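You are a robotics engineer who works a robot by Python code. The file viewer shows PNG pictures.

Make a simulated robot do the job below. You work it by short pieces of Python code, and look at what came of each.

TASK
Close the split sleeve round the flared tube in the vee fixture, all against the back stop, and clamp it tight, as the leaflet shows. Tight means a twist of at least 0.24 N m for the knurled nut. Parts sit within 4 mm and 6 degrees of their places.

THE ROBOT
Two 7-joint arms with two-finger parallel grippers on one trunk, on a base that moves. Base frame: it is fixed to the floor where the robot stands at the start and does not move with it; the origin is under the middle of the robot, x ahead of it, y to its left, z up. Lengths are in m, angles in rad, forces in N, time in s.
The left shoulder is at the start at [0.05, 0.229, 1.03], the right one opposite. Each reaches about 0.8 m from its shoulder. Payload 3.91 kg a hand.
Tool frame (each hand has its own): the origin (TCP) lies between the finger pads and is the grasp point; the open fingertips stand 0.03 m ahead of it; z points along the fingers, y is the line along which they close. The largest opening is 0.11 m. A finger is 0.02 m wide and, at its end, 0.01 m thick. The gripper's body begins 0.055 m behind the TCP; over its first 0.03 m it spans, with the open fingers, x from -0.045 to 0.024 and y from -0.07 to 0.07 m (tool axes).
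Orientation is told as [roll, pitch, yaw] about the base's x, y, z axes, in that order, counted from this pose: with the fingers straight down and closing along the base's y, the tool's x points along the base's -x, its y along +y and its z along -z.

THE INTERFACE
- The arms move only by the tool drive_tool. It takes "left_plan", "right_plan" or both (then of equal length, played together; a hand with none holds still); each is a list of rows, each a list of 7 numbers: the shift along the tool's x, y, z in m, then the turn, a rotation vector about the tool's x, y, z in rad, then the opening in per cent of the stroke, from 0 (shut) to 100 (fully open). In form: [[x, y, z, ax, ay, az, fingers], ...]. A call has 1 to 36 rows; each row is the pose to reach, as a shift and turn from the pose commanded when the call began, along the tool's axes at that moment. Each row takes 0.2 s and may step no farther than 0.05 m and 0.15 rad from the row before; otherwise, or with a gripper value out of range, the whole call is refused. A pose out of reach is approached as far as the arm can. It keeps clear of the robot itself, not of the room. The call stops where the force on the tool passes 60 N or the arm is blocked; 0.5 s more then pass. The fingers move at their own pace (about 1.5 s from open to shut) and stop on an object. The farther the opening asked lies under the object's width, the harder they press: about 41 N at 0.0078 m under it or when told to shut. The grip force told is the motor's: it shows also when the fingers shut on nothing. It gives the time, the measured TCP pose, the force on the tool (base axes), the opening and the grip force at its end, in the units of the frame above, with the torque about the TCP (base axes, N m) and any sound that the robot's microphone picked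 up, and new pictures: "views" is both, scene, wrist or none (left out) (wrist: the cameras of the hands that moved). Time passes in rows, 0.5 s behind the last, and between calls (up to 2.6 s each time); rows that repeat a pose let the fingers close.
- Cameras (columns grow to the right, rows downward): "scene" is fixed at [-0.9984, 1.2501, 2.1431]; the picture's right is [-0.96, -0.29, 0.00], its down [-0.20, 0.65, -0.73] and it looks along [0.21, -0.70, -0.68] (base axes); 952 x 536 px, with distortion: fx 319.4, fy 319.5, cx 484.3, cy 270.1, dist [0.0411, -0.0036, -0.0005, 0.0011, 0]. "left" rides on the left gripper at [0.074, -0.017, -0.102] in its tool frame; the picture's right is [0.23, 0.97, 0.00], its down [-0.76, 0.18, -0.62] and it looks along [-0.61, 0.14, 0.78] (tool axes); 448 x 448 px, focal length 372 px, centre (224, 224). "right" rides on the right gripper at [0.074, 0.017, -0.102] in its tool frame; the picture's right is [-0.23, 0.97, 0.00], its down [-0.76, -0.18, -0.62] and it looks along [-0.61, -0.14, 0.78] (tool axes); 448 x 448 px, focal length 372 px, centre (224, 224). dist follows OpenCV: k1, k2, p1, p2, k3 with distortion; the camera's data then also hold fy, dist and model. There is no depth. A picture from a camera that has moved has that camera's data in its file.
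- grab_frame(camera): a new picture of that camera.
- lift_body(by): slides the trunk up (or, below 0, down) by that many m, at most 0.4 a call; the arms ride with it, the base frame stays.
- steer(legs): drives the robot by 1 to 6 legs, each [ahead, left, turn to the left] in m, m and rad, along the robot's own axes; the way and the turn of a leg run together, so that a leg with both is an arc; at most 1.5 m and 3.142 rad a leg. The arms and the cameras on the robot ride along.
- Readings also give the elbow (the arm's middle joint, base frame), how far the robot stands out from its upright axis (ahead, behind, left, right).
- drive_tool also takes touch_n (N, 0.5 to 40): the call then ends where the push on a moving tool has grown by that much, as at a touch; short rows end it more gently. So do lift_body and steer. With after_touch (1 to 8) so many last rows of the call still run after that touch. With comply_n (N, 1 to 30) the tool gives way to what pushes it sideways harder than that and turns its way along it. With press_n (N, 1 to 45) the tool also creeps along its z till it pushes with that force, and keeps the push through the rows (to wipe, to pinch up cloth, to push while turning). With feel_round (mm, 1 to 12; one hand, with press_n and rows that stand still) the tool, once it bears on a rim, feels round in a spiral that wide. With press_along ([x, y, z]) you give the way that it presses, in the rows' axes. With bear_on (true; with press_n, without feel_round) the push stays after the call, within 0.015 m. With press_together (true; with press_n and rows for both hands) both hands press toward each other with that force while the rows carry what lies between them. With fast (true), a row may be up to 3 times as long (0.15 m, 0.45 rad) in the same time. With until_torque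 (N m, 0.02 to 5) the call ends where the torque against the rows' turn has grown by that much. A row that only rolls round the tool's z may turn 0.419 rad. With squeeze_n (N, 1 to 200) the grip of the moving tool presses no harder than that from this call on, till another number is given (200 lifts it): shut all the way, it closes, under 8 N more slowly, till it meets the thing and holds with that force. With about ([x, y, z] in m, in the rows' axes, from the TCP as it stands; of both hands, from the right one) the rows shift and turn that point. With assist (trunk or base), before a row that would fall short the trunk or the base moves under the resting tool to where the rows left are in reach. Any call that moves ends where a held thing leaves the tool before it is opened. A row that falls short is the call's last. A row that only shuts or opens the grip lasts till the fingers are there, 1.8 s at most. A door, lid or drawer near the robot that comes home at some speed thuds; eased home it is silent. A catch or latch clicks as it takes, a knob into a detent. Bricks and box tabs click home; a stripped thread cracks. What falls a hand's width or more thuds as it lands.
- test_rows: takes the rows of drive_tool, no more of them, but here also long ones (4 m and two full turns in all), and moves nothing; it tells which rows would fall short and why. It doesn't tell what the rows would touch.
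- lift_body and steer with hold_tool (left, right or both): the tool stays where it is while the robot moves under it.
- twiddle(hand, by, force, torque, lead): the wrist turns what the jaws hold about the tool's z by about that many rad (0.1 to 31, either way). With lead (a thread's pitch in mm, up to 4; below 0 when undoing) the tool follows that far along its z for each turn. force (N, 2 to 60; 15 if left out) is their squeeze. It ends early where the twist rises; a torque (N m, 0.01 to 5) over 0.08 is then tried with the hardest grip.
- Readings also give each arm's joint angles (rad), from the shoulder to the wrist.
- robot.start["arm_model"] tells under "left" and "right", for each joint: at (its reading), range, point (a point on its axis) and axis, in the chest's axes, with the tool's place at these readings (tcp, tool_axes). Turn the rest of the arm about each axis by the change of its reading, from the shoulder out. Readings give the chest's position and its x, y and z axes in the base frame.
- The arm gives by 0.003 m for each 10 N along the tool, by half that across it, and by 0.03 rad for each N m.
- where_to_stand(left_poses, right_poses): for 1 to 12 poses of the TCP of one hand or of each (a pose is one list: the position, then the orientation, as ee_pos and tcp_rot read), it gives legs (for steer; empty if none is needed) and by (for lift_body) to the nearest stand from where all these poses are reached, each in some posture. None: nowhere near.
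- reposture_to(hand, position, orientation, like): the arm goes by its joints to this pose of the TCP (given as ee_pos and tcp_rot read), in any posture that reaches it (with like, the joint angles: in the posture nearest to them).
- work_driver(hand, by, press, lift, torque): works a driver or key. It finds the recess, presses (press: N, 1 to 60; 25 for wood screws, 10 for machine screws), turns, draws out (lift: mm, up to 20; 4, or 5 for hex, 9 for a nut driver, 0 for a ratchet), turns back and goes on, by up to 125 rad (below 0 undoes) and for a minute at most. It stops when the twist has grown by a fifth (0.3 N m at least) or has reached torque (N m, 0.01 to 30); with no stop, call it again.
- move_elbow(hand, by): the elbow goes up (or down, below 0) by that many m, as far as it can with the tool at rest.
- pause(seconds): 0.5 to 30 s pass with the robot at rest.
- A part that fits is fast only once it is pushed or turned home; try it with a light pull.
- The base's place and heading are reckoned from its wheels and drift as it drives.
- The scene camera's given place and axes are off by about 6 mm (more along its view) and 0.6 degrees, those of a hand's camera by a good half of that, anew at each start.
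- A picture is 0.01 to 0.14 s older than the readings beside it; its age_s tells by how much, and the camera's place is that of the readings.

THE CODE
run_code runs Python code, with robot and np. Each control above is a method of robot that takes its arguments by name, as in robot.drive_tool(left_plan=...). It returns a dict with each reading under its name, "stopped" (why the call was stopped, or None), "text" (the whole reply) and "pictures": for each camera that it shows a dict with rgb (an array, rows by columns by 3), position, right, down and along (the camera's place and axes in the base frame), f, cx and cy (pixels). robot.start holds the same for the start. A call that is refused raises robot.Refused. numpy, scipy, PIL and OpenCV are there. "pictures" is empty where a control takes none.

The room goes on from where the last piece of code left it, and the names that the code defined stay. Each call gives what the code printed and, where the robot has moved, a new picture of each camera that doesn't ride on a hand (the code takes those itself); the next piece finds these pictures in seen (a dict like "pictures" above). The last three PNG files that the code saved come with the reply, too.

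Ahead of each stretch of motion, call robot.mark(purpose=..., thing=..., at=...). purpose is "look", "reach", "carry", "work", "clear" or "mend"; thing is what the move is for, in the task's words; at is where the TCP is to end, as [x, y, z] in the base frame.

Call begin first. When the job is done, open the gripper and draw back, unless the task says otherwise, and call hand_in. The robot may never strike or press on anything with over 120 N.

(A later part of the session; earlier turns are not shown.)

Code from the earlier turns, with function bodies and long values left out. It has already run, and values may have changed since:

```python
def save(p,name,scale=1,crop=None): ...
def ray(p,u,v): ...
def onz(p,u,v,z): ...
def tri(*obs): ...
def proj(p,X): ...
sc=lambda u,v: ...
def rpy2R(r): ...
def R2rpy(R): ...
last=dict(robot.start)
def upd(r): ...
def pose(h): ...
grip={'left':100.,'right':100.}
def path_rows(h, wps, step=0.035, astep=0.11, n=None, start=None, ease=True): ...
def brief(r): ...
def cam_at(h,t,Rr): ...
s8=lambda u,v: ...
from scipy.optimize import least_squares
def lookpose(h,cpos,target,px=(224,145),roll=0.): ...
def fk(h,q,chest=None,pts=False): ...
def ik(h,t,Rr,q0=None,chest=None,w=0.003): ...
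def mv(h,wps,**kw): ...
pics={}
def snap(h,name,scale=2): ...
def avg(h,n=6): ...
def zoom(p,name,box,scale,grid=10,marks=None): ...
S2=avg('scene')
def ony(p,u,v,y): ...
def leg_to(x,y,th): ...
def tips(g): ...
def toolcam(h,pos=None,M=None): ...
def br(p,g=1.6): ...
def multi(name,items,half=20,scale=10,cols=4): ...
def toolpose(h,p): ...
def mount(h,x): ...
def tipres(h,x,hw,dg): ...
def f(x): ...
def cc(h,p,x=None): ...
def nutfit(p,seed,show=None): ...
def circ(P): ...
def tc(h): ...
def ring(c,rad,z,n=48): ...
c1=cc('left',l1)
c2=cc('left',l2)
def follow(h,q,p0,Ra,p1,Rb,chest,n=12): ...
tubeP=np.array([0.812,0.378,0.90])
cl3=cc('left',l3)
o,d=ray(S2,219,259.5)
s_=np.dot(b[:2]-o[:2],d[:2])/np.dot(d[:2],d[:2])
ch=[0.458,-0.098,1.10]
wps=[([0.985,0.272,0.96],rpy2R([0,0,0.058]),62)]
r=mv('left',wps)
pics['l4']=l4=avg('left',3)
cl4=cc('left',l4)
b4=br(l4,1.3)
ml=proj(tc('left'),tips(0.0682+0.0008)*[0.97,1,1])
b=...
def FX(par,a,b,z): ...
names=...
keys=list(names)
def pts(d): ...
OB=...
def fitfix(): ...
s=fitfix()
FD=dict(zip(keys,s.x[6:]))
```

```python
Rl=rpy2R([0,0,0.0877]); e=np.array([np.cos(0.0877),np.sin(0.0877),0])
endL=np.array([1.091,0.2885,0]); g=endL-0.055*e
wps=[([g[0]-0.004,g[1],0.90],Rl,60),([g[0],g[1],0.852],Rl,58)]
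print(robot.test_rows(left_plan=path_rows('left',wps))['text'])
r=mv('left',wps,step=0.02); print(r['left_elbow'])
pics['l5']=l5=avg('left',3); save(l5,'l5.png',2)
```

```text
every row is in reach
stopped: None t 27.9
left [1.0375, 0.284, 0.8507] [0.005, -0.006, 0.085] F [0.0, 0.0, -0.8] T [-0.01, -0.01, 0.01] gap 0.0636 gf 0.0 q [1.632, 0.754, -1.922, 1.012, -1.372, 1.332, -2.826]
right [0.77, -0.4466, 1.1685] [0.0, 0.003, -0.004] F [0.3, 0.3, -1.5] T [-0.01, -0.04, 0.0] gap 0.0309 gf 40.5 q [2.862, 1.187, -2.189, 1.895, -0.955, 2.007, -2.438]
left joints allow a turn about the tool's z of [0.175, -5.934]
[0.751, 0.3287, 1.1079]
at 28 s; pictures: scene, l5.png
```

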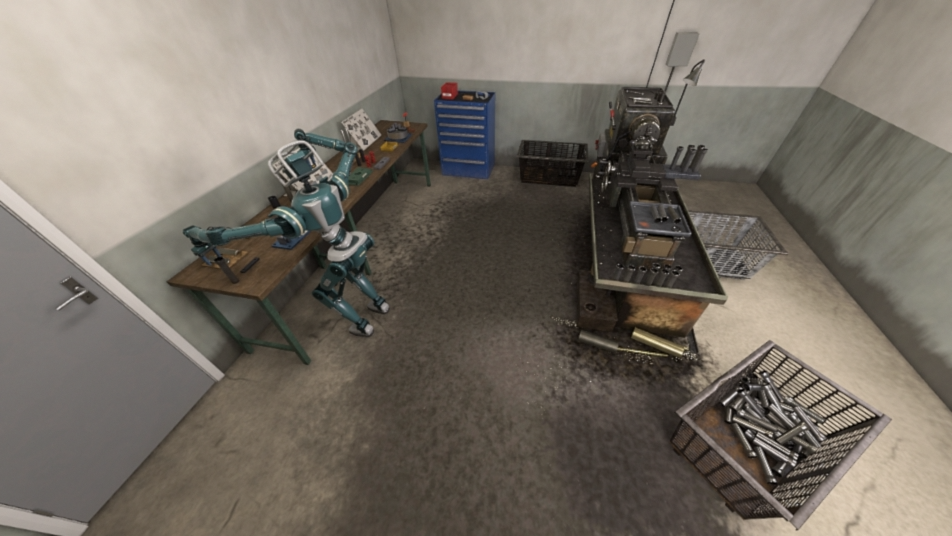

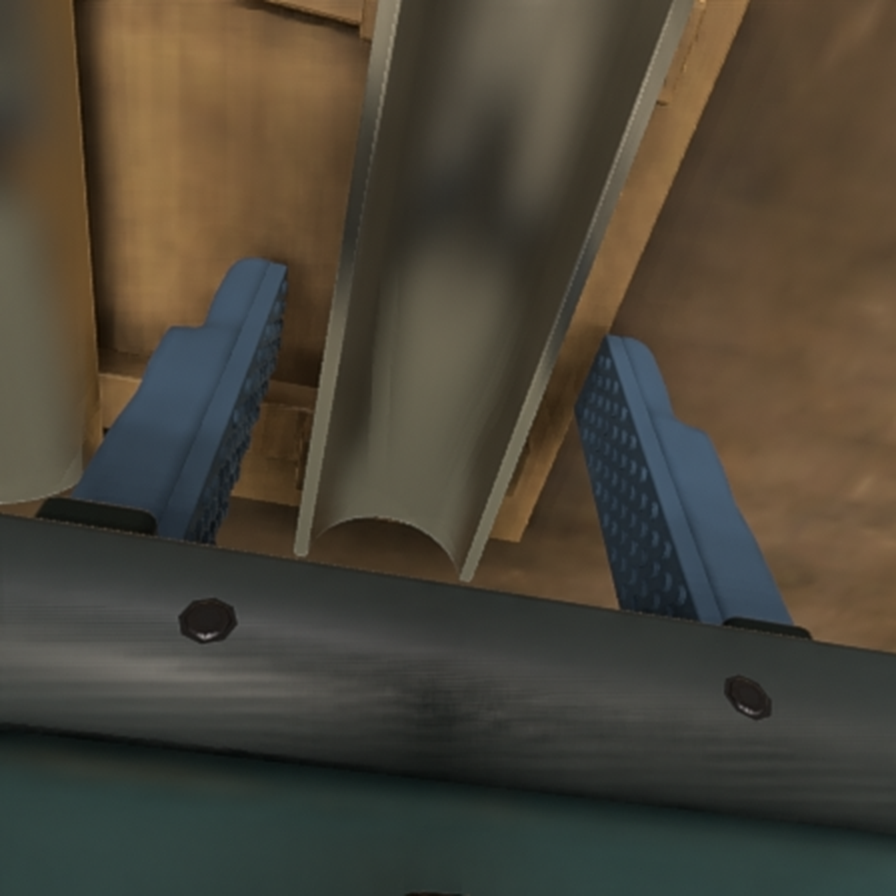

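```python
cl5=cc('left',l5)
print(tri((cl4,175.8,222.7),(cl5,147,277.5)),tri((cl4,229,231.3),(cl5,236,291)))
for zt in(0.016,0.02,0.024):
    P=np.array([onz(tc('left'),u,v,zt) for u,v in[(147,277.5),(236,291),(187.5,2),(347,2)]]); print(zt,P[:,:2].ravel(),P[1,1]-P[0,1])
```

```text
(array([1.0844, 0.2668, 0.8459]), [0.00023093673517194264, 0.00023093673517185923]) (array([1.0827, 0.3072, 0.8439]), [0.0005461935566957937, 0.0005461935566958475])
0.016 [-0.0552 -0.0219 -0.0546  0.0207  0.0586 -0.0227  0.0689  0.0205] 0.04254964564553686
0.02 [-0.0596 -0.0221 -0.059   0.0219  0.058  -0.0229  0.0687  0.0218] 0.04397342317563742
0.024 [-0.064  -0.0223 -0.0634  0.0231  0.0574 -0.0231  0.0684  0.023 ] 0.04539720070573799
at 28 s; pictures: none, as the robot has not moved
```

```python
def setgrip(h,g,**kw):
    r=upd(robot.drive_tool(**{h+'_plan':[[0,0,0,0,0,0,float(g)]]},**kw)); grip[h]=float(g); brief(r); return r
r=setgrip('left',28)
pics['l6']=l6=avg('left',3); save(l6,'l6.png',2)
FP=np.array([0.772,0.016,0.09])
if 0.038<r['left_finger_gap']<0.046:
    robot.mark(purpose='carry',thing='lower sleeve half',at=FX(FP,0,0.057,0.874).tolist())
    t,Rr=pose('left')
    Rf=rpy2R([0,0,np.pi/2+FP[2]])
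    wps=[(t+[0,0,0.05],Rl,28),([0.97,0.22,0.97],rpy2R([0,0,0.45]),28),(FX(FP,0,0.075,0.985),Rf,28)]
    print(robot.test_rows(left_plan=path_rows('left',wps))['text'])
    r=mv('left',wps)
    pics['l7']=l7=avg('left',3); save(l7,'l7.png',2)
```

```text
stopped: None t 28.7
left [1.038, 0.2841, 0.8496] [0.005, -0.008, 0.086] F [0.2, -1.5, 0.8] T [-0.03, -0.02, -0.04] gap 0.041 gf 41.4 q [1.632, 0.754, -1.922, 1.014, -1.372, 1.332, -2.826]
right [0.7701, -0.4467, 1.1685] [0.0, 0.003, -0.004] F [0.3, 0.5, -0.8] T [0.0, 0.02, 0.01] gap 0.0309 gf 40.7 q [2.862, 1.187, -2.189, 1.895, -0.955, 2.007, -2.438]
left_mean force [0.06, -0.66, -0.14]
right_mean force [-0.25, 0.05, -0.72]
left joints allow a turn about the tool's z of [0.175, -5.934]
every row is in reach
stopped: None t 32.4
left [0.7767, -0.0569, 0.9883] [0.002, -0.002, 1.656] F [-0.8, 0.2, -2.2] T [0.02, 0.01, -0.02] gap 0.041 gf 40.5 q [2.119, 0.393, -1.826, 2.094, -1.133, 1.309, 0.094]
right [0.7702, -0.4463, 1.1687] [0.0, 0.003, -0.004] F [-0.5, 0.2, -0.7] T [0.01, 0.01, -0.03] gap 0.0309 gf 40.8 q [2.861, 1.19, -2.19, 1.899, -0.956, 2.005, -2.436]
left joints allow a turn about the tool's z of [3.142, -3.84]
at 32 s; pictures: scene, l6.png, l7.png
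```

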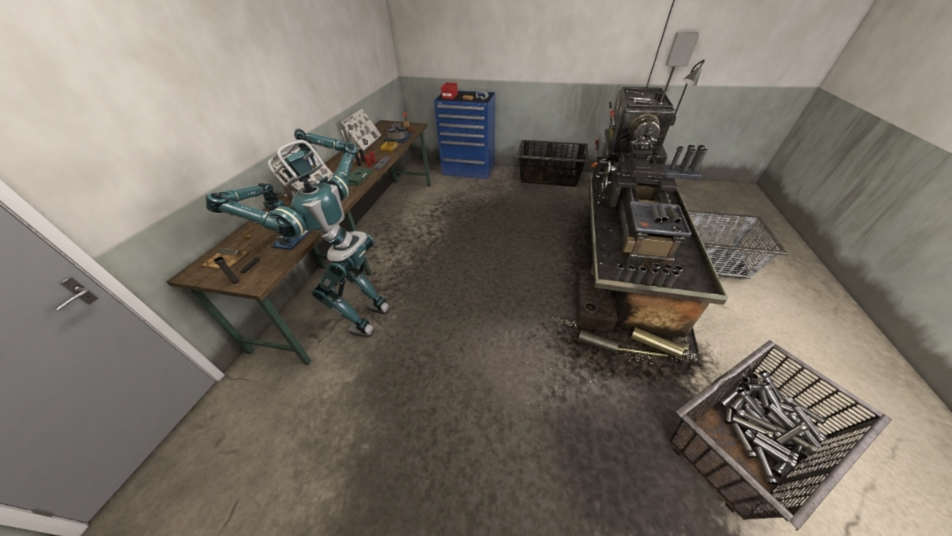

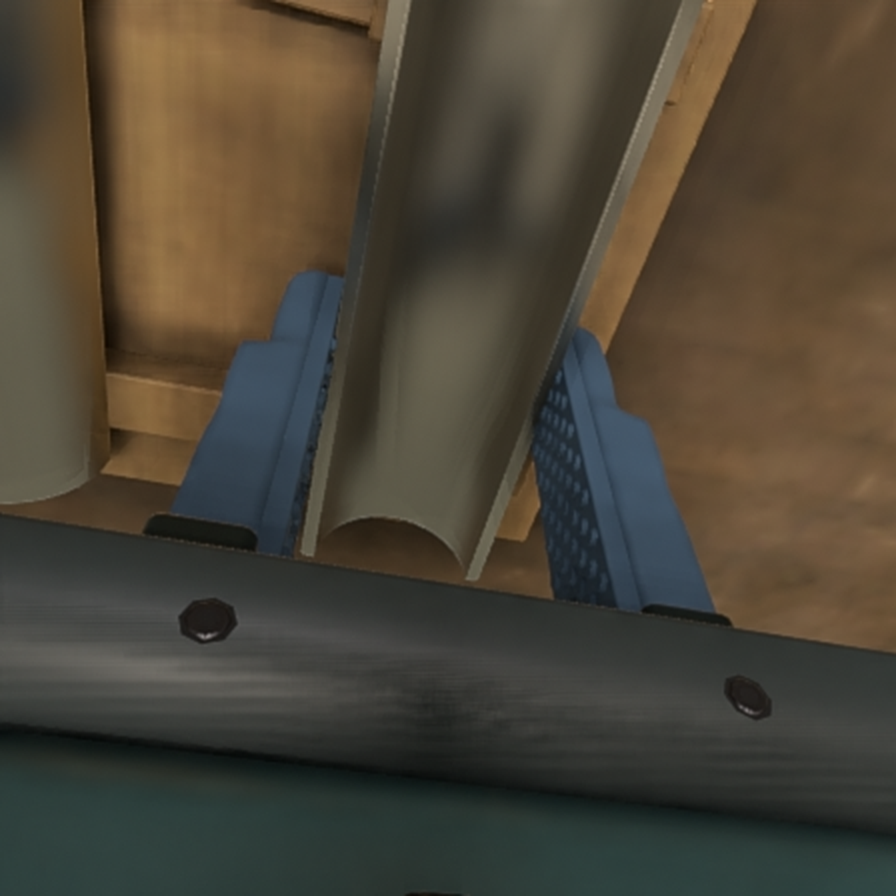

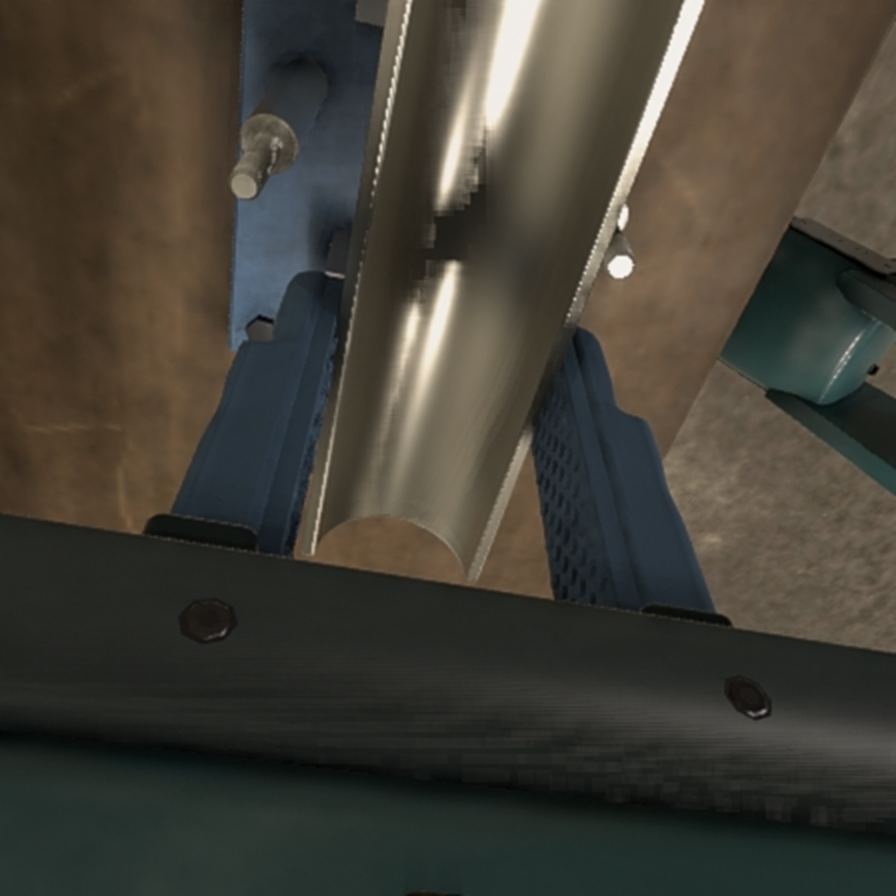

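```python
cl7=cc('left',l7); b7=br(l7,1.5); FPT=pts(FD)
allm=proj(cl7,np.array([FX(FP,*v) for v in FPT.values()]))
multi('a.png',[(b7,(128,85),allm),(b7,(309,122),allm),(b7,(125,165),allm),(b7,(185,14),allm),(b7,(168,128),allm),(b7,(150,45),allm)],half=24,scale=10,cols=3)
print({k:np.round(proj(cl7,FX(FP,*FPT[k]))[0],1) for k in('tN','tF','wF','pFL','bFL')})
```

```text
{'tN': array([310.9, 126.8]), 'tF': array([122.4,  84. ]), 'wF': array([134.9,  64.4]), 'pFL': array([114. , 171.2]), 'bFL': array([130.9, 161.2])}
at 32 s; pictures: a.png
```

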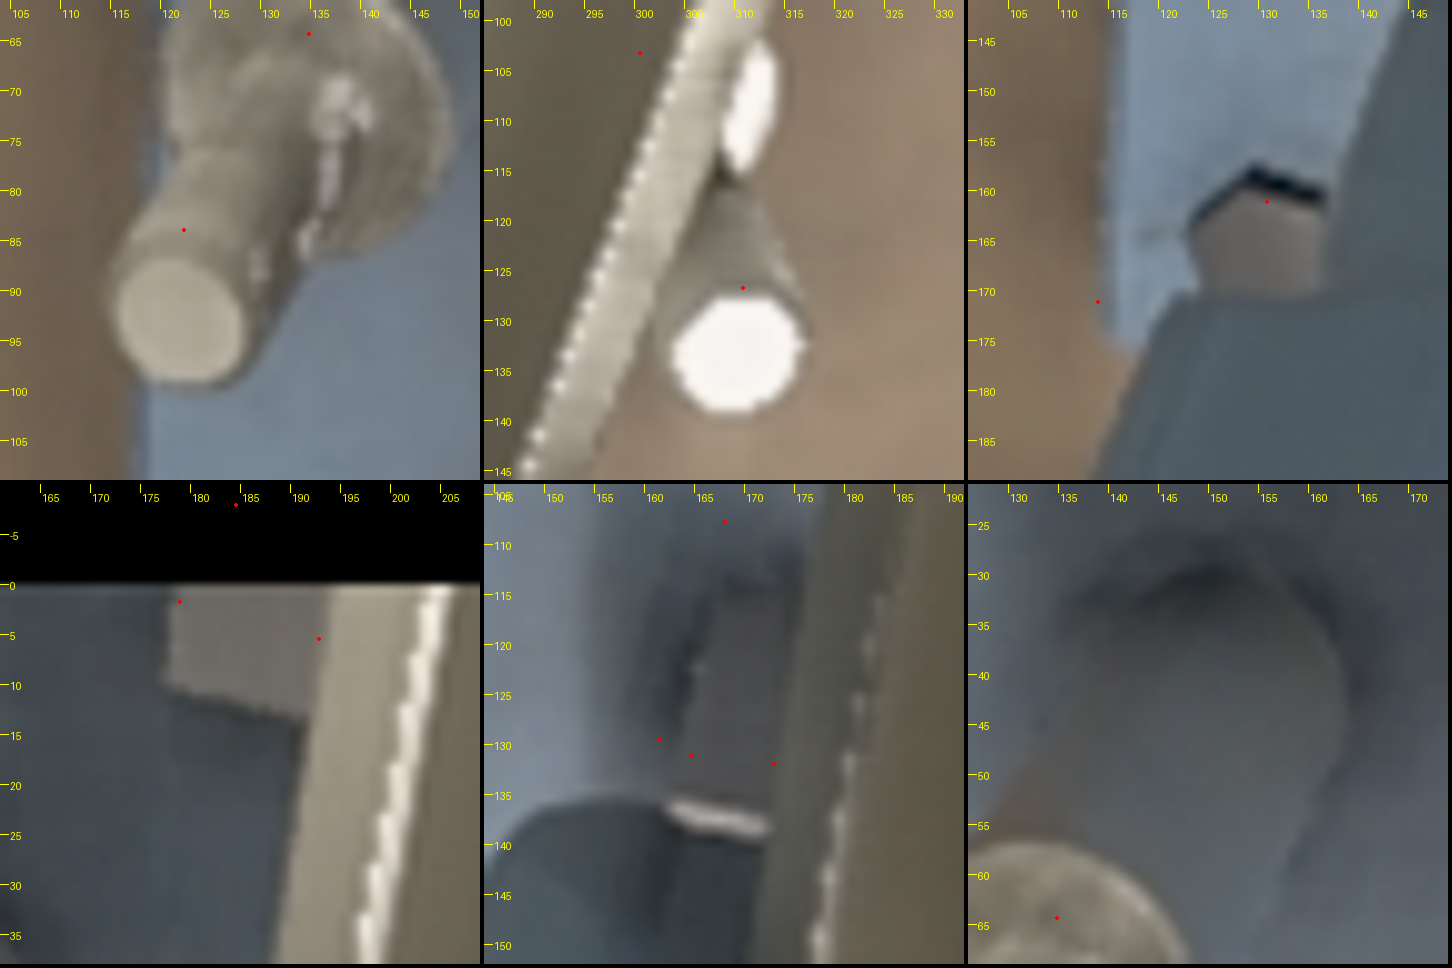

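```python
OB['l7']=dict(tF=(122,93),tN=(310.2,133.3),wF=(134.6,71.8),pFL=(114.3,175.3),bFL=(130.3,166.5),v2lF=(177.5,10),v1rF=(162,135.3))
def fitpose(c,ob,dz=False):
    def f(x): return np.concatenate([proj(c,FX(x,*FPT[k])+[0,0,x[3] if dz else 0])[0]-np.array(uv) for k,uv in ob.items()]+[[x[3]*10]])
    s=least_squares(f,np.r_[FP,0]); return s.x,np.round(s.fun,1)
print(fitpose(cl7,OB['l7'])); print(fitpose(cl7,OB['l7'],True))
for zt in(0.014,0.016):
    P=np.array([onz(tc('left'),u,v,zt) for u,v in[(150.5,277.5),(239,290.5),(194,2),(353,2)]]); print(zt,P[:,:2].ravel(),P[1,1]-P[0,1])
print(toolpose('left',l7)[0],pose('left')[0])
```

```text
(array([0.771 , 0.0199, 0.0951, 0.    ]), array([ 0.4, -0.3, -1.5,  0.1,  0.1,  0.4,  0.4,  0.2,  1.1, -0.8,  0.5,
       -0.1, -0.5, -0.3,  0. ]))
(array([0.771 , 0.0193, 0.0952, 0.0015]), array([-0.1, -0.3, -0.4,  0.4, -0.1,  0.3,  0.1,  0.7,  0.9, -0.4,  0.5,
       -0.6, -0.6,  0. ,  0. ]))
0.014 [-0.0526 -0.0202 -0.0517  0.0213  0.0593 -0.0208  0.0694  0.0215] 0.04156929382329442
0.016 [-0.0548 -0.0203 -0.0539  0.022   0.059  -0.0209  0.0693  0.0222] 0.04227661456537942
[ 0.7765 -0.0563  0.9893] [ 0.7767 -0.0569  0.9883]
at 32 s; pictures: none, as the robot has not moved
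```

```python
FP=np.array([0.771,0.0196,0.095]); Rf=rpy2R([0,0,np.pi/2+FP[2]])
def toF(X):
    d=np.array(X)-[FP[0],FP[1],0]; th=FP[2]; return np.array([d[0]*np.cos(th)+d[1]*np.sin(th),d[0]*np.sin(th)-d[1]*np.cos(th),d[2]])
r=mv('left',[(FX(FP,0.0005,0.059,0.955),Rf,28),(FX(FP,0.0005,0.0585,0.90),Rf,28),(FX(FP,0.0005,0.0585,0.881),Rf,28)],step=0.015)
print(toF(pose('left')[0]))
pics['l8']=l8=avg('left',3); cl8=cc('left',l8); print(toF(toolpose('left',l8)[0]))
zoom(br(l8,1.4),'a.png',(0,0,448,320),3,grid=20,marks=proj(cl8,np.array([FX(FP,*v) for k,v in FPT.items() if k[0] in 'stw' or k[:2]=='v1'])))
```

```text
stopped: None t 34.3
left [0.7793, -0.0404, 0.8805] [0.001, 0.004, 1.665] F [0.3, -0.9, -1.7] T [0.05, 0.01, -0.02] gap 0.041 gf 41.0 q [1.934, 0.384, -2.035, 2.159, -1.449, 1.121, 0.195]
right [0.7702, -0.4466, 1.1684] [0.0, 0.003, -0.004] F [0.1, -0.2, -2.4] T [0.0, 0.0, 0.03] gap 0.0309 gf 41.1 q [2.859, 1.194, -2.192, 1.904, -0.96, 2.004, -2.435]
left joints allow a turn about the tool's z of [3.142, -3.316]
[0.0026 0.0605 0.8805]
[0.0025 0.0606 0.8798]
at 34 s; pictures: scene, a.png
```

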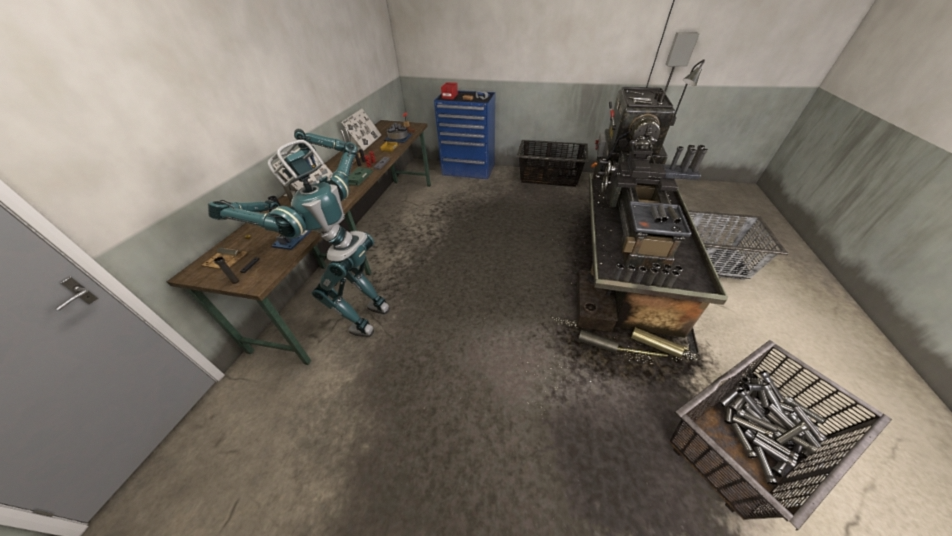

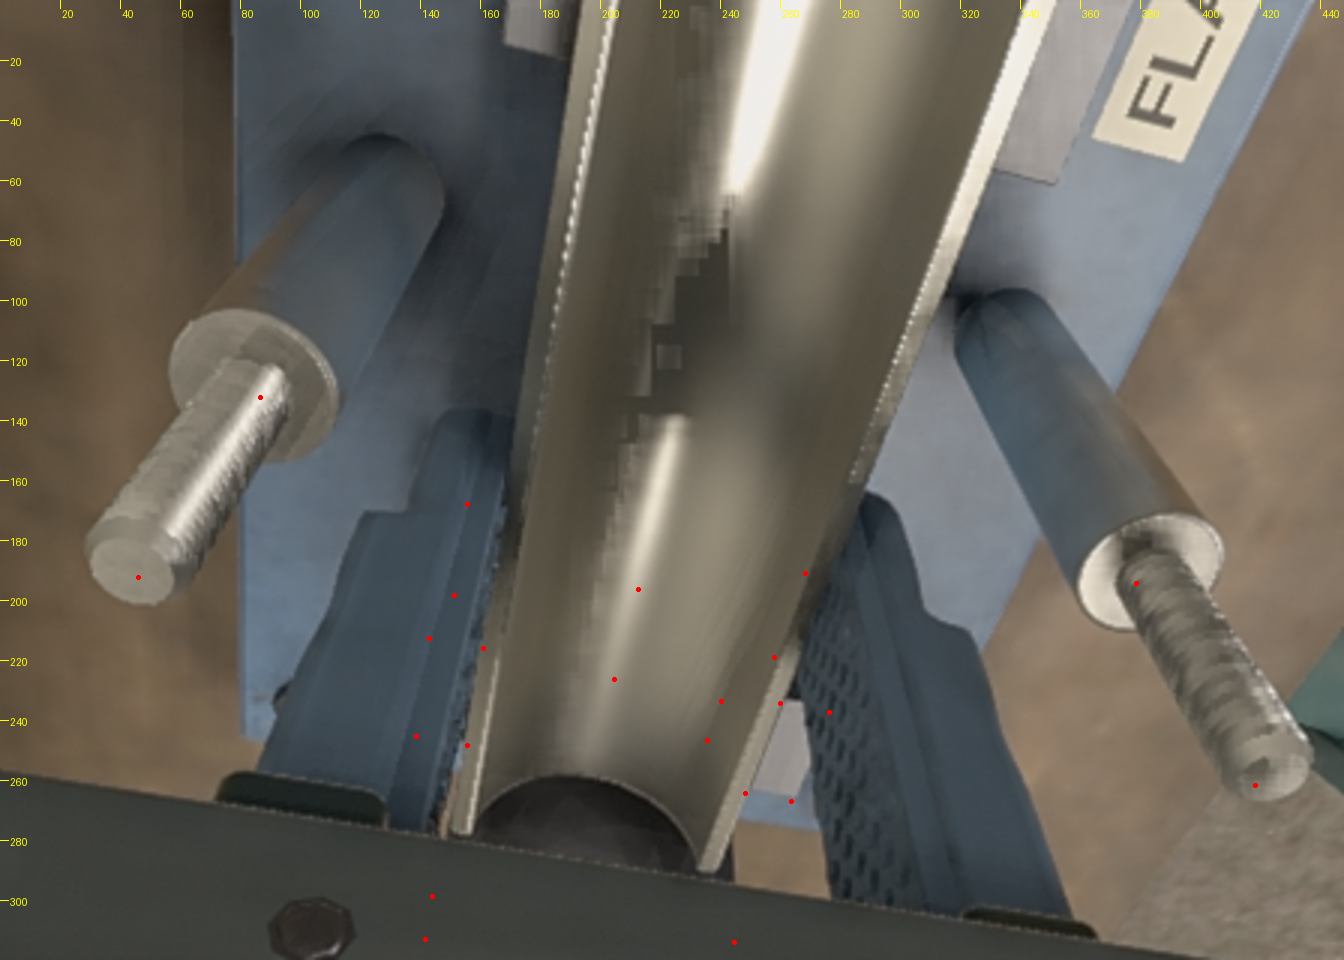

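```python
OB['l8']=dict(tF=(46.3,190),tN=(421,255.5),wF=(84.7,128),wN=(383.5,190.5),v2lF=(168,14.5),v2lN=(351.7,61),v1lN=(265.5,266))
x,res=fitpose(cl8,OB['l8'],True); print(x,res)
FP=np.array([x[0],x[1],0.5*(x[2]+0.095)]); Rf=rpy2R([0,0,np.pi/2+FP[2]]); print(toF(pose('left')[0]))
r=mv('left',[(FX(FP,0.0005,0.057,0.877),Rf,28),(FX(FP,0.0005,0.048,0.877),Rf,28)],step=0.002,ease=False,touch_n=3)
print(toF(pose('left')[0]))
```

```text
[0.7705 0.018  0.1041 0.0001] [-0.9 -1.1  1.3  1.5  1.8  1.4 -2.  -0.6 -0.2 -0.3 -0.5 -0.2  0.5 -1.2
  0. ]
[0.003  0.059  0.8805]
stopped: stopped in row 7 (left hand): the force on the tool changed by as much as was asked; the commanded pose now lies on the row's line, as far along as the tool got t 36.2
left [0.7749, -0.0357, 0.8777] [0.003, 0.002, 1.676] F [-0.3, -1.5, -3.0] T [0.02, 0.01, 0.02] gap 0.041 gf 41.3 q [1.932, 0.398, -2.044, 2.18, -1.463, 1.117, 0.213]
right [0.7702, -0.4466, 1.1685] [0.0, 0.003, -0.004] F [0.1, 0.2, 0.2] T [-0.04, 0.0, -0.02] gap 0.0309 gf 41.1 q [2.859, 1.194, -2.192, 1.904, -0.96, 2.004, -2.435]
left joints allow a turn about the tool's z of [3.142, -2.793]
stopped in row 7 (left hand) the force on the tool changed by as much as was asked; the commanded pose now lies on the row's line, as far along as the tool got
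[-0.0009  0.0539  0.8777]
at 36 s; pictures: scene
```

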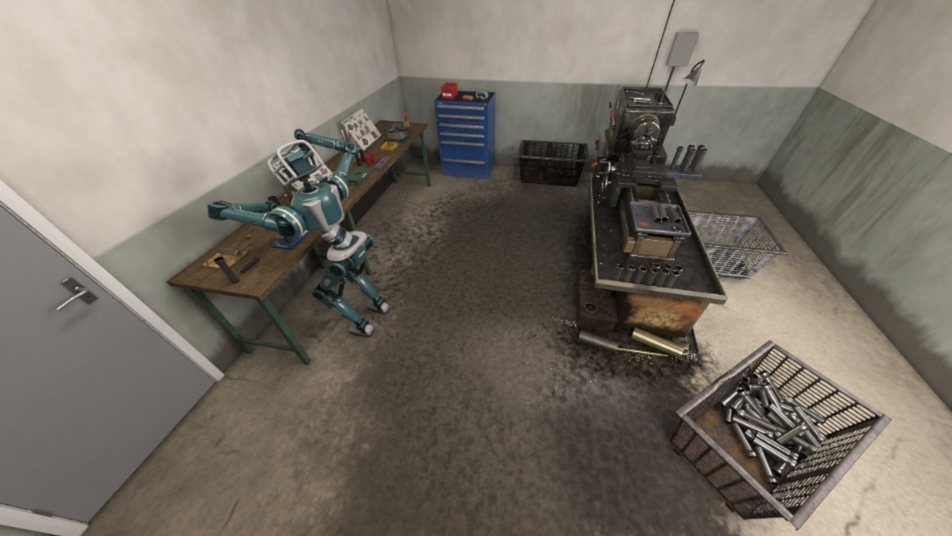

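```python
r=mv('left',[(FX(FP,0.0,0.054,0.866),Rf,28)],step=0.0015,ease=False,touch_n=5)
print(toF(pose('left')[0]))
pics['l9']=l9=avg('left',3); save(br(l9,1.3),'a.png',2)
```

```text
stopped: stopped in row 6 (left hand): the force on the tool changed by as much as was asked; the commanded pose now lies on the row's line, as far along as the tool got t 37.8
left [0.7776, -0.0364, 0.8743] [0.002, -0.001, 1.675] F [-0.5, -1.4, -1.4] T [0.03, 0.01, 0.0] gap 0.041 gf 40.7 q [1.922, 0.393, -2.051, 2.173, -1.477, 1.115, 0.213]
right [0.7701, -0.4466, 1.1684] [0.002, 0.003, -0.004] F [0.5, -0.5, -0.3] T [0.0, -0.02, -0.01] gap 0.0309 gf 41.4 q [2.859, 1.194, -2.19, 1.904, -0.96, 2.004, -2.435]
left joints allow a turn about the tool's z of [3.142, -2.793]
stopped in row 6 (left hand) the force on the tool changed by as much as was asked; the commanded pose now lies on the row's line, as far along as the tool got
[0.0017 0.0549 0.8743]
at 38 s; pictures: scene, a.png
```

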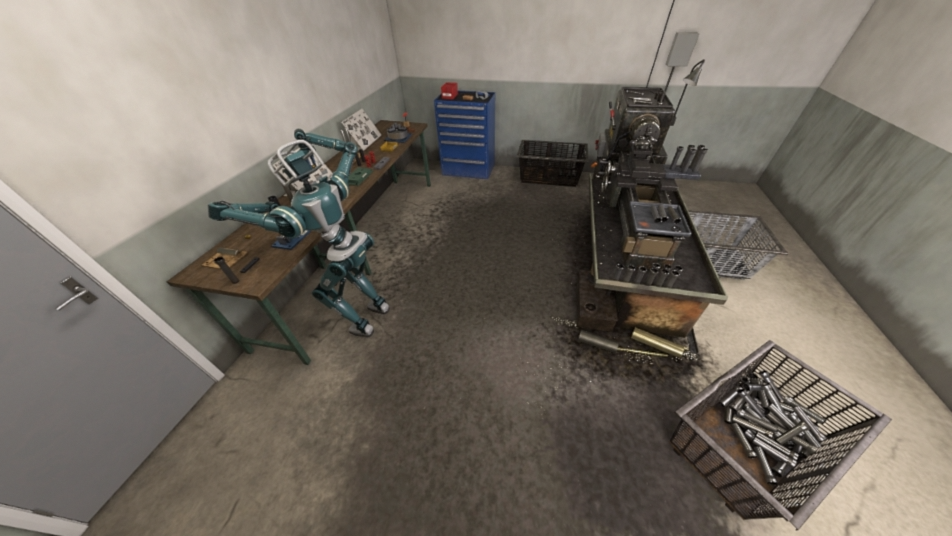

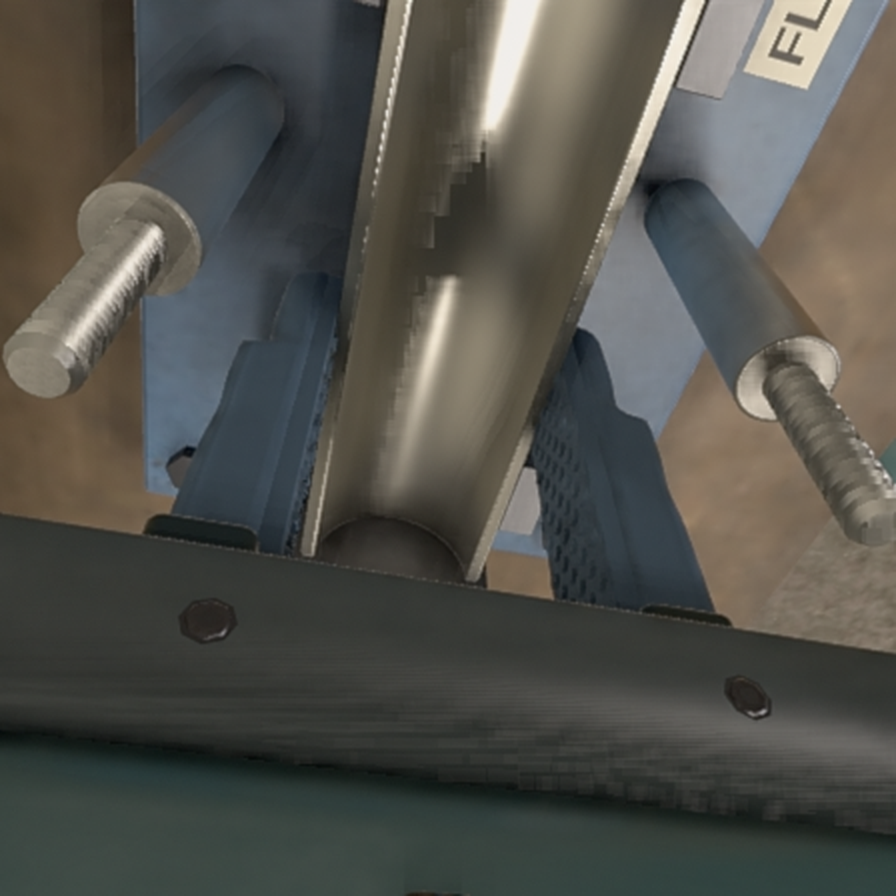

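```python
robot.mark(purpose='clear',thing='lower sleeve half',at=FX(FP,0,0.075,0.99).tolist())
rows=[[0,0,0,0,0,0,46.]]
grip['left']=46.
rows+=path_rows('left',[(FX(FP,0.001,0.055,0.95),Rf,46),(FX(FP,0.0,0.075,1.01),Rf,70)],step=0.025)
r=upd(robot.drive_tool(left_plan=rows)); grip['left']=70.; brief(r)
pics['l10']=l10=avg('left',4); cl10=cc('left',l10)
zoom(br(l10,1.3),'a.png',(100,0,340,240),6,grid=10,marks=proj(cl10,np.array([FX(FP,*v) for k,v in FPT.items()])))
```

```text
stopped: None t 39.9
left [0.7756, -0.0549, 1.0095] [-0.002, 0.002, 1.667] F [0.3, -0.6, 0.2] T [0.01, -0.03, 0.0] gap 0.0768 gf 0.0 q [2.145, 0.414, -1.785, 2.093, -1.096, 1.349, 0.094]
right [0.77, -0.4466, 1.1684] [0.0, 0.003, -0.004] F [0.8, -0.1, -1.2] T [-0.01, -0.01, 0.02] gap 0.0309 gf 41.1 q [2.859, 1.196, -2.192, 1.908, -0.962, 2.002, -2.435]
left joints allow a turn about the tool's z of [3.142, -3.84]
at 40 s; pictures: scene, a.png
```

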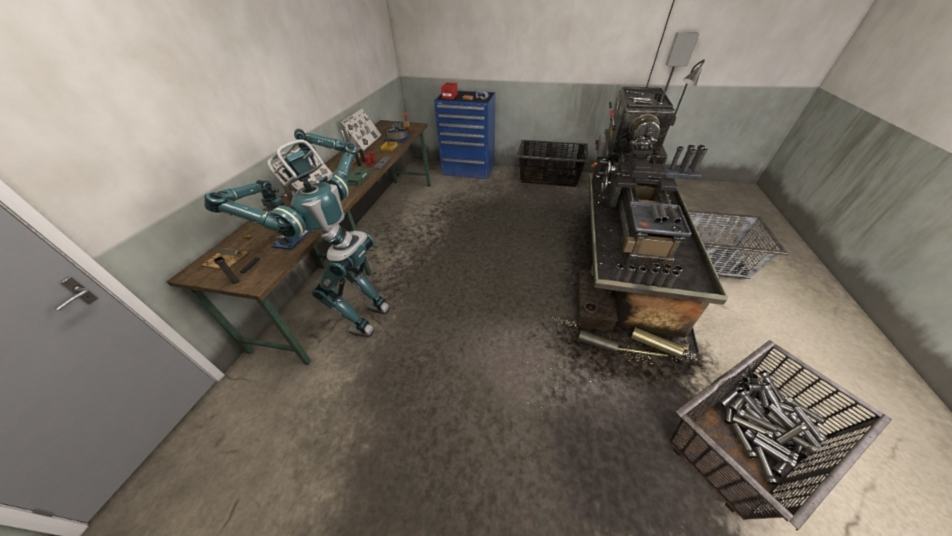

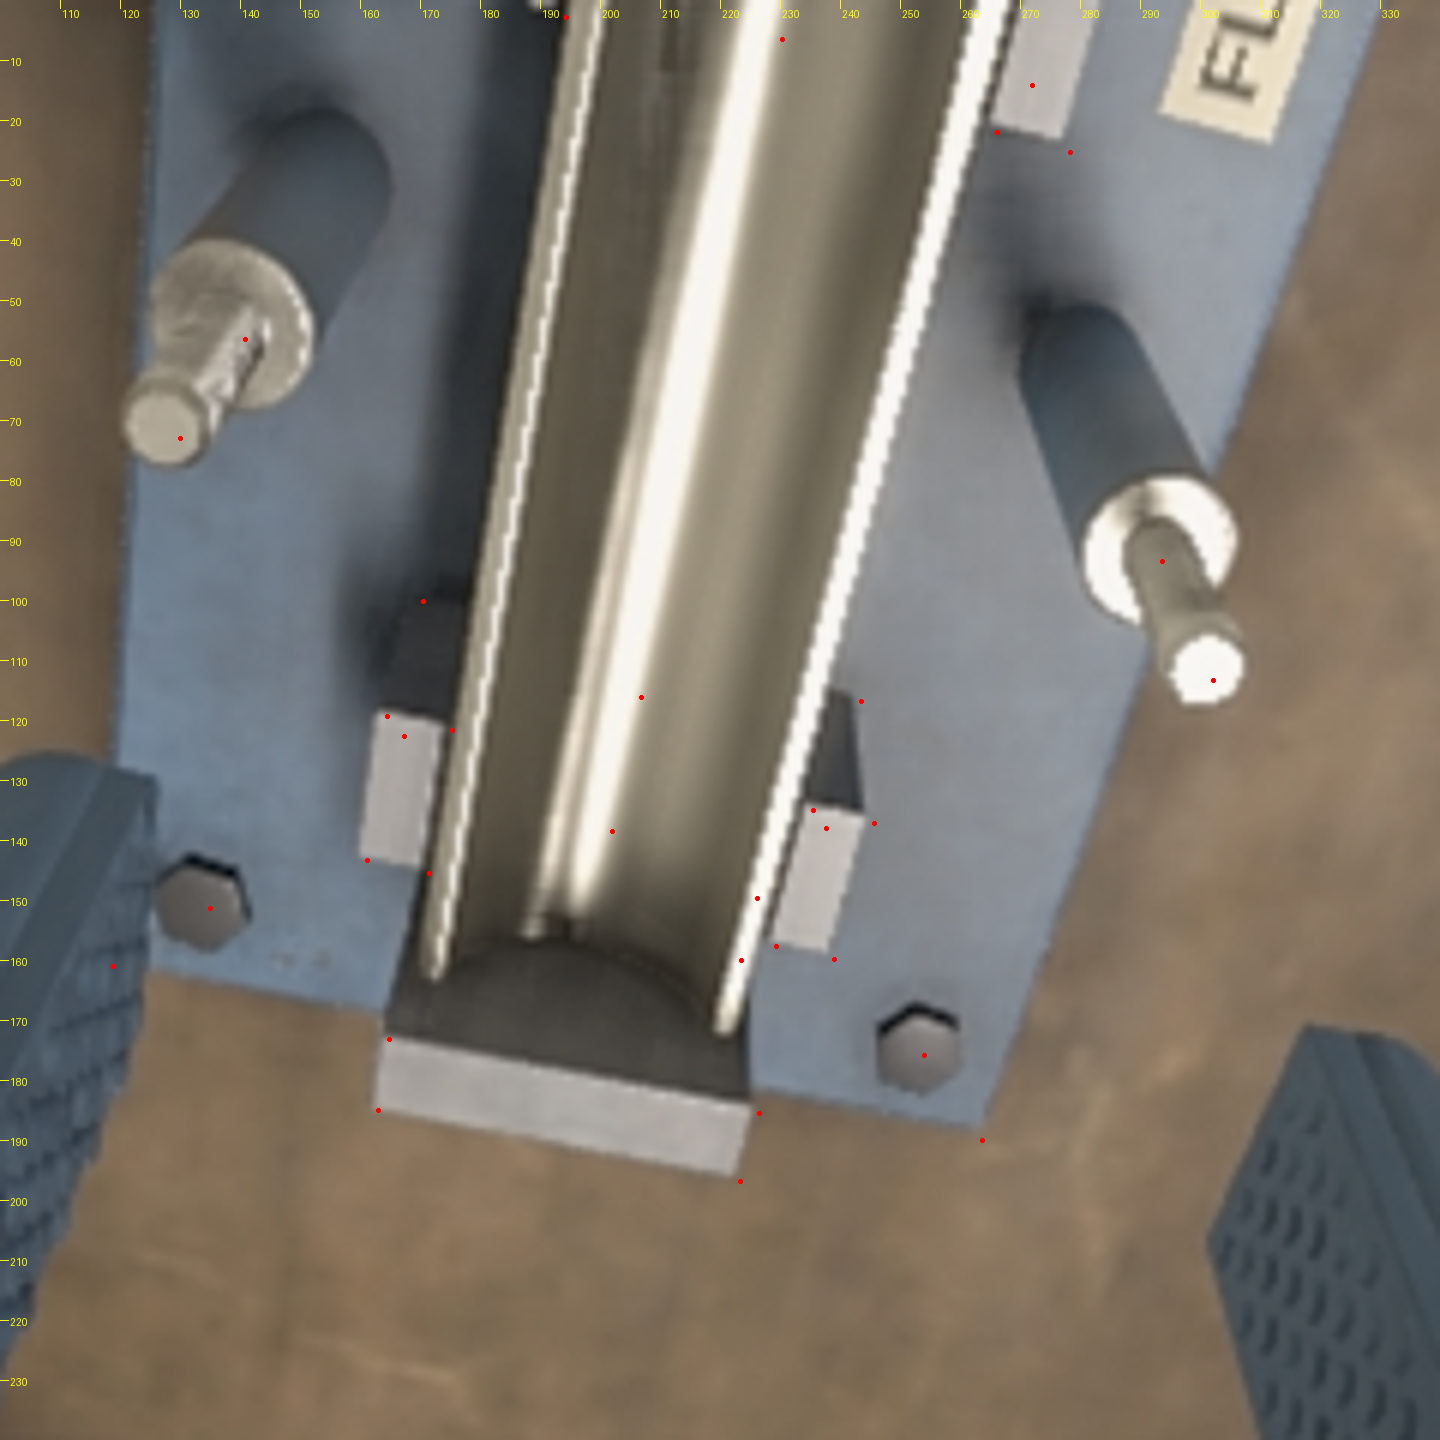

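```python
OB['l10']=dict(tF=(127.2,71.3),tN=(301,111.3),wF=(138.8,53.8),wN=(293.4,91.8),pNL=(263.4,188),bNL=(253.2,176),bFL=(133.3,151),sFi=(164,172.3),sFo=(162,184.8),sNi=(225.3,184.2),sNo=(222.5,196),
  v1rF=(162.6,118),v1lF=(159.8,142.8),v1rf=(173.8,120.2),v1lf=(170.2,144.7),v1rn=(234,133.5),v1rN=(244,135.5),v1ln=(228.5,156.8),v1lN=(237.8,158.7),v1rB=(241.8,115.3),v2lN=(276.7,23),v2ln=(264.9,20.5))
CS={'l1':c1,'l2':c2,'l7':cl7,'l8':cl8,'l10':cl10}
def fitall():
    vs=list(CS)
    def f(x):
        d=dict(zip(keys,x[4*len(vs):])); P=pts(d); res=[]
        for i,nm in enumerate(vs):
            par=x[4*i:4*i+4]
            for k,uv in OB[nm].items(): res+=list((proj(CS[nm],FX(par,*P[k])+[0,0,par[3]])[0]-np.array(uv))/(1.0 if nm=='l8' else 0.4))
            res.append(par[3]/0.001)
        return np.r_[res,(d['zp']-0.812)/0.001,(d['ta']-0.048)/0.001]
    s=least_squares(f,np.r_[np.tile([0.772,0.02,0.095,0],len(vs)),[FD[k] for k in keys]]); 
    print(dict(zip(vs,s.x[:4*len(vs)].reshape(-1,4))),np.sqrt(np.mean(s.fun**2)))
    return dict(zip(vs,s.x[:4*len(vs)].reshape(-1,4))),dict(zip(keys,s.x[4*len(vs):]))
PV,FD=fitall(); FPT=pts(FD); print({k:round(float(v),4) for k,v in FD.items()})
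FP=np.mean([PV[k][:3] for k in('l7','l8','l10')],0); print(FP); Rf=rpy2R([0,0,np.pi/2+FP[2]])
def toFp(par,X):
    d=np.array(X)-[par[0],par[1],par[3]]; th=par[2]; return np.array([d[0]*np.cos(th)+d[1]*np.sin(th),d[0]*np.sin(th)-d[1]*np.cos(th),d[2]])
for z in(0.857,0.859): print([toFp(PV['l10'],onz(cl10,u,v,z)) for u,v in[(170.2,162.8),(222.4,172.8),(193.8,1),(268.3,1)]])
TB=np.array([0.803,0.381,0.906]); az=-0.45; Rt=rpy2R([0,-np.pi/2+1e-4,az]); a=Rt[:,2]
wpsT=[([0.77,0.16,1.05],rpy2R([0,-0.05,0.8]),75),([0.735,0.37,1.05],rpy2R([0,-0.35,-0.05]),85),([0.70,0.43,0.98],rpy2R([0,-1.0,-0.42]),85),(TB-0.125*a+[0,0,0.005],Rt,85)]
rows=path_rows('left',wpsT,astep=0.125); print(len(rows)); print(robot.test_rows(left_plan=rows)['text'])
```

```text
{'l1': array([0.7796, 0.0149, 0.0901, 0.0006]), 'l2': array([ 0.7707,  0.0248,  0.1047, -0.0012]), 'l7': array([0.7709, 0.0192, 0.0957, 0.0009]), 'l8': array([ 0.7705,  0.0178,  0.1043, -0.0003]), 'l10': array([0.7718, 0.0169, 0.1016, 0.0002])} 0.7914182998158474
{'zp': 0.8122, 'pa': 0.0692, 'pb0': -0.0333, 'pb1': 0.1963, 'zs': 0.8723, 'sa': 0.0237, 'st': 0.0109, 'v1': 0.013, 'v2': 0.1112, 'vw': 0.02, 'va': 0.0309, 'vi': 0.023, 'zv': 0.8519, 'zvb': 0.8284, 'sb': 0.0809, 'ta': 0.0481, 'zt': 0.912, 'zw': 0.8796, 'ba': 0.0553, 'bb0': -0.0194, 'bb1': 0.1818, 'zb': 0.8153}
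[0.7711 0.0179 0.1005]
[array([0.0205, 0.0001, 0.8568]), array([-0.0212,  0.0006,  0.8568]), array([0.022 , 0.112 , 0.8568]), array([-0.0215,  0.1221,  0.8568])]
[array([0.0205, 0.0013, 0.8588]), array([-0.0209,  0.0018,  0.8588]), array([0.0219, 0.1123, 0.8588]), array([-0.0212,  0.1223,  0.8588])]
25
left hand would fall short: row 15, 16, 17, 18, 19, 20, 21, 22, 23, 24, 25 (row 15: joint 7 at its end (1 is at the shoulder); short by 0.005 m and 0.035 rad; another posture of the arm reaches the last pose; with assist the robot looks for a place from which the rows are in reach)
at 40 s; pictures: scene
```

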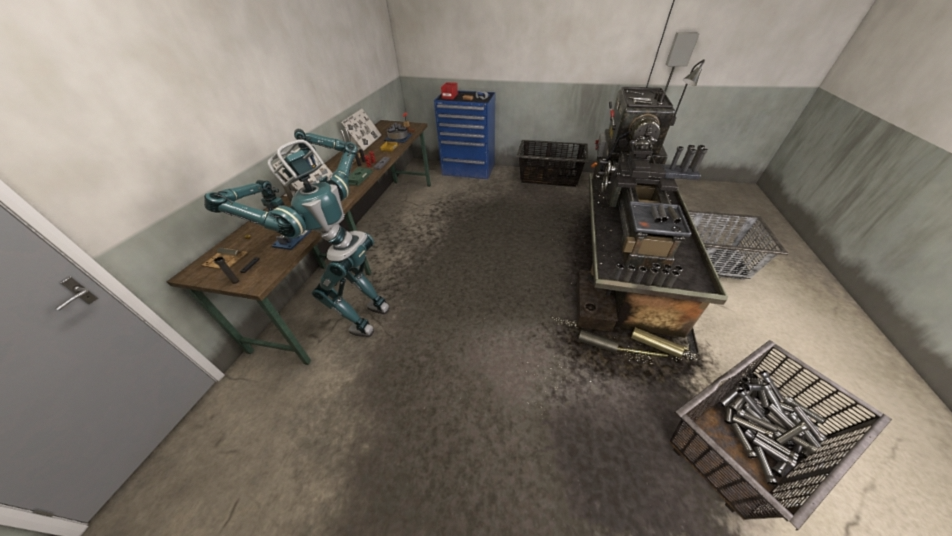

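```python
qc=np.array(last['left_joint angles'])
def body(h,q):
    T,Rr,P=fk(h,q,None,True)
    box=[[x,y,z] for x in(-0.012,0.012) for y in(-0.065,0.065) for z in(0.03,-0.05)]+[[x,y,-0.07] for x in(-0.045,0.03) for y in(-0.07,0.07)]+[[0.10,y,z] for y in(-0.05,0.03) for z in(-0.09,-0.13)]
    return T,Rr,P,T+np.array(box)@Rr.T
for az in(-0.3,-0.45,-0.7):
    Rt=rpy2R([0,-np.pi/2+1e-4,az]); a=Rt[:,2]
    for back in(0.026,0.125):
        q,e1,e2=ik('left',TB-back*a,Rt,np.array([1.3,1.9,-2.0,1.8,0.65,0.9,0.65])); print(az,back,np.round(q,2),round(e1+e2,4),fk('left',q,None,True)[2][3])
az=-0.45; Rt=rpy2R([0,-np.pi/2+1e-4,az]); a=Rt[:,2]
qg,_,_=ik('left',TB-0.125*a,Rt,np.array([1.3,1.9,-2.0,1.8,0.65,0.9,0.65]))
for f in np.linspace(0,1,11):
    q=qc+f*(qg-qc); T,Rr,P,B=body('left',q); print(round(f,1),T,'z',Rr[:,2],'x',Rr[:,0],'minz',B[:,2].min().round(3),'dtube',np.linalg.norm(B[:,:2]-TB[:2],axis=1).min().round(3))
```

```text
-0.3 0.026 [ 1.42  2.05 -2.2   1.93  0.84  0.8   0.36] 0.0001 [0.3794 0.4156 1.1118]
-0.3 0.125 [ 1.31  2.23 -2.23  1.87  0.66  1.05  0.48] 0.0001 [0.3324 0.3868 1.1384]
-0.45 0.026 [ 1.32  1.97 -2.13  1.81  0.7   0.94  0.51] 0.0 [0.4028 0.4248 1.1196]
-0.45 0.125 [ 1.26  2.12 -2.19  1.7   0.58  1.21  0.59] 0.0001 [0.3636 0.4059 1.1375]
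-0.7 0.026 [ 1.25  1.85 -2.04  1.6   0.51  1.18  0.7 ] 0.0001 [0.4403 0.4359 1.1166]
-0.7 0.125 [ 1.23  1.91 -2.14  1.38  0.49  1.48  0.73] 0.0002 [0.4211 0.4306 1.1229]
0.0 [ 0.7743 -0.0554  1.0121] z [ 0.0025 -0.0024 -1.    ] x [ 0.096  -0.9954  0.0026] minz 0.982 dtube 0.386
0.1 [ 0.775  -0.0259  1.0023] z [-0.2418 -0.1304 -0.9615] x [ 0.3753 -0.9264  0.0313] minz 0.955 dtube 0.333
0.2 [0.7754 0.0015 0.9946] z [-0.4276 -0.3128 -0.8481] x [ 0.619  -0.7851 -0.0226] minz 0.935 dtube 0.286
0.3 [0.7782 0.0295 0.9887] z [-0.521  -0.5222 -0.6752] x [ 0.7896 -0.5954 -0.1487] minz 0.92 dtube 0.245
0.4 [0.7843 0.0616 0.9826] z [-0.5022 -0.726  -0.4697] x [ 0.8631 -0.3875 -0.3239] minz 0.911 dtube 0.213
0.5 [0.7922 0.1012 0.9744] z [-0.3706 -0.8903 -0.2647] x [ 0.8336 -0.1931 -0.5175] minz 0.906 dtube 0.187
0.6 [0.798  0.1508 0.9624] z [-0.1444 -0.9852 -0.0922] x [ 0.7143 -0.0393 -0.6987] minz 0.865 dtube 0.11
0.7 [0.7962 0.2113 0.9466] z [ 0.1413 -0.9897  0.0239] x [ 0.5342  0.0559 -0.8435] minz 0.832 dtube 0.044
0.8 [0.7808 0.2816 0.9289] z [ 0.4414 -0.8944  0.0727] x [ 0.3311  0.087  -0.9396] minz 0.809 dtube 0.005
0.9 [0.7466 0.3581 0.9135] z [ 0.7082 -0.7036  0.0584] x [ 0.143   0.0619 -0.9878] minz 0.8 dtube 0.008
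1.0 [0.6905 0.4354 0.906 ] z [ 0.9005 -0.4349 -0.0001] x [-0.0001  0.0001 -1.    ] minz 0.806 dtube 0.115
at 40 s; pictures: none, as the robot has not moved
```

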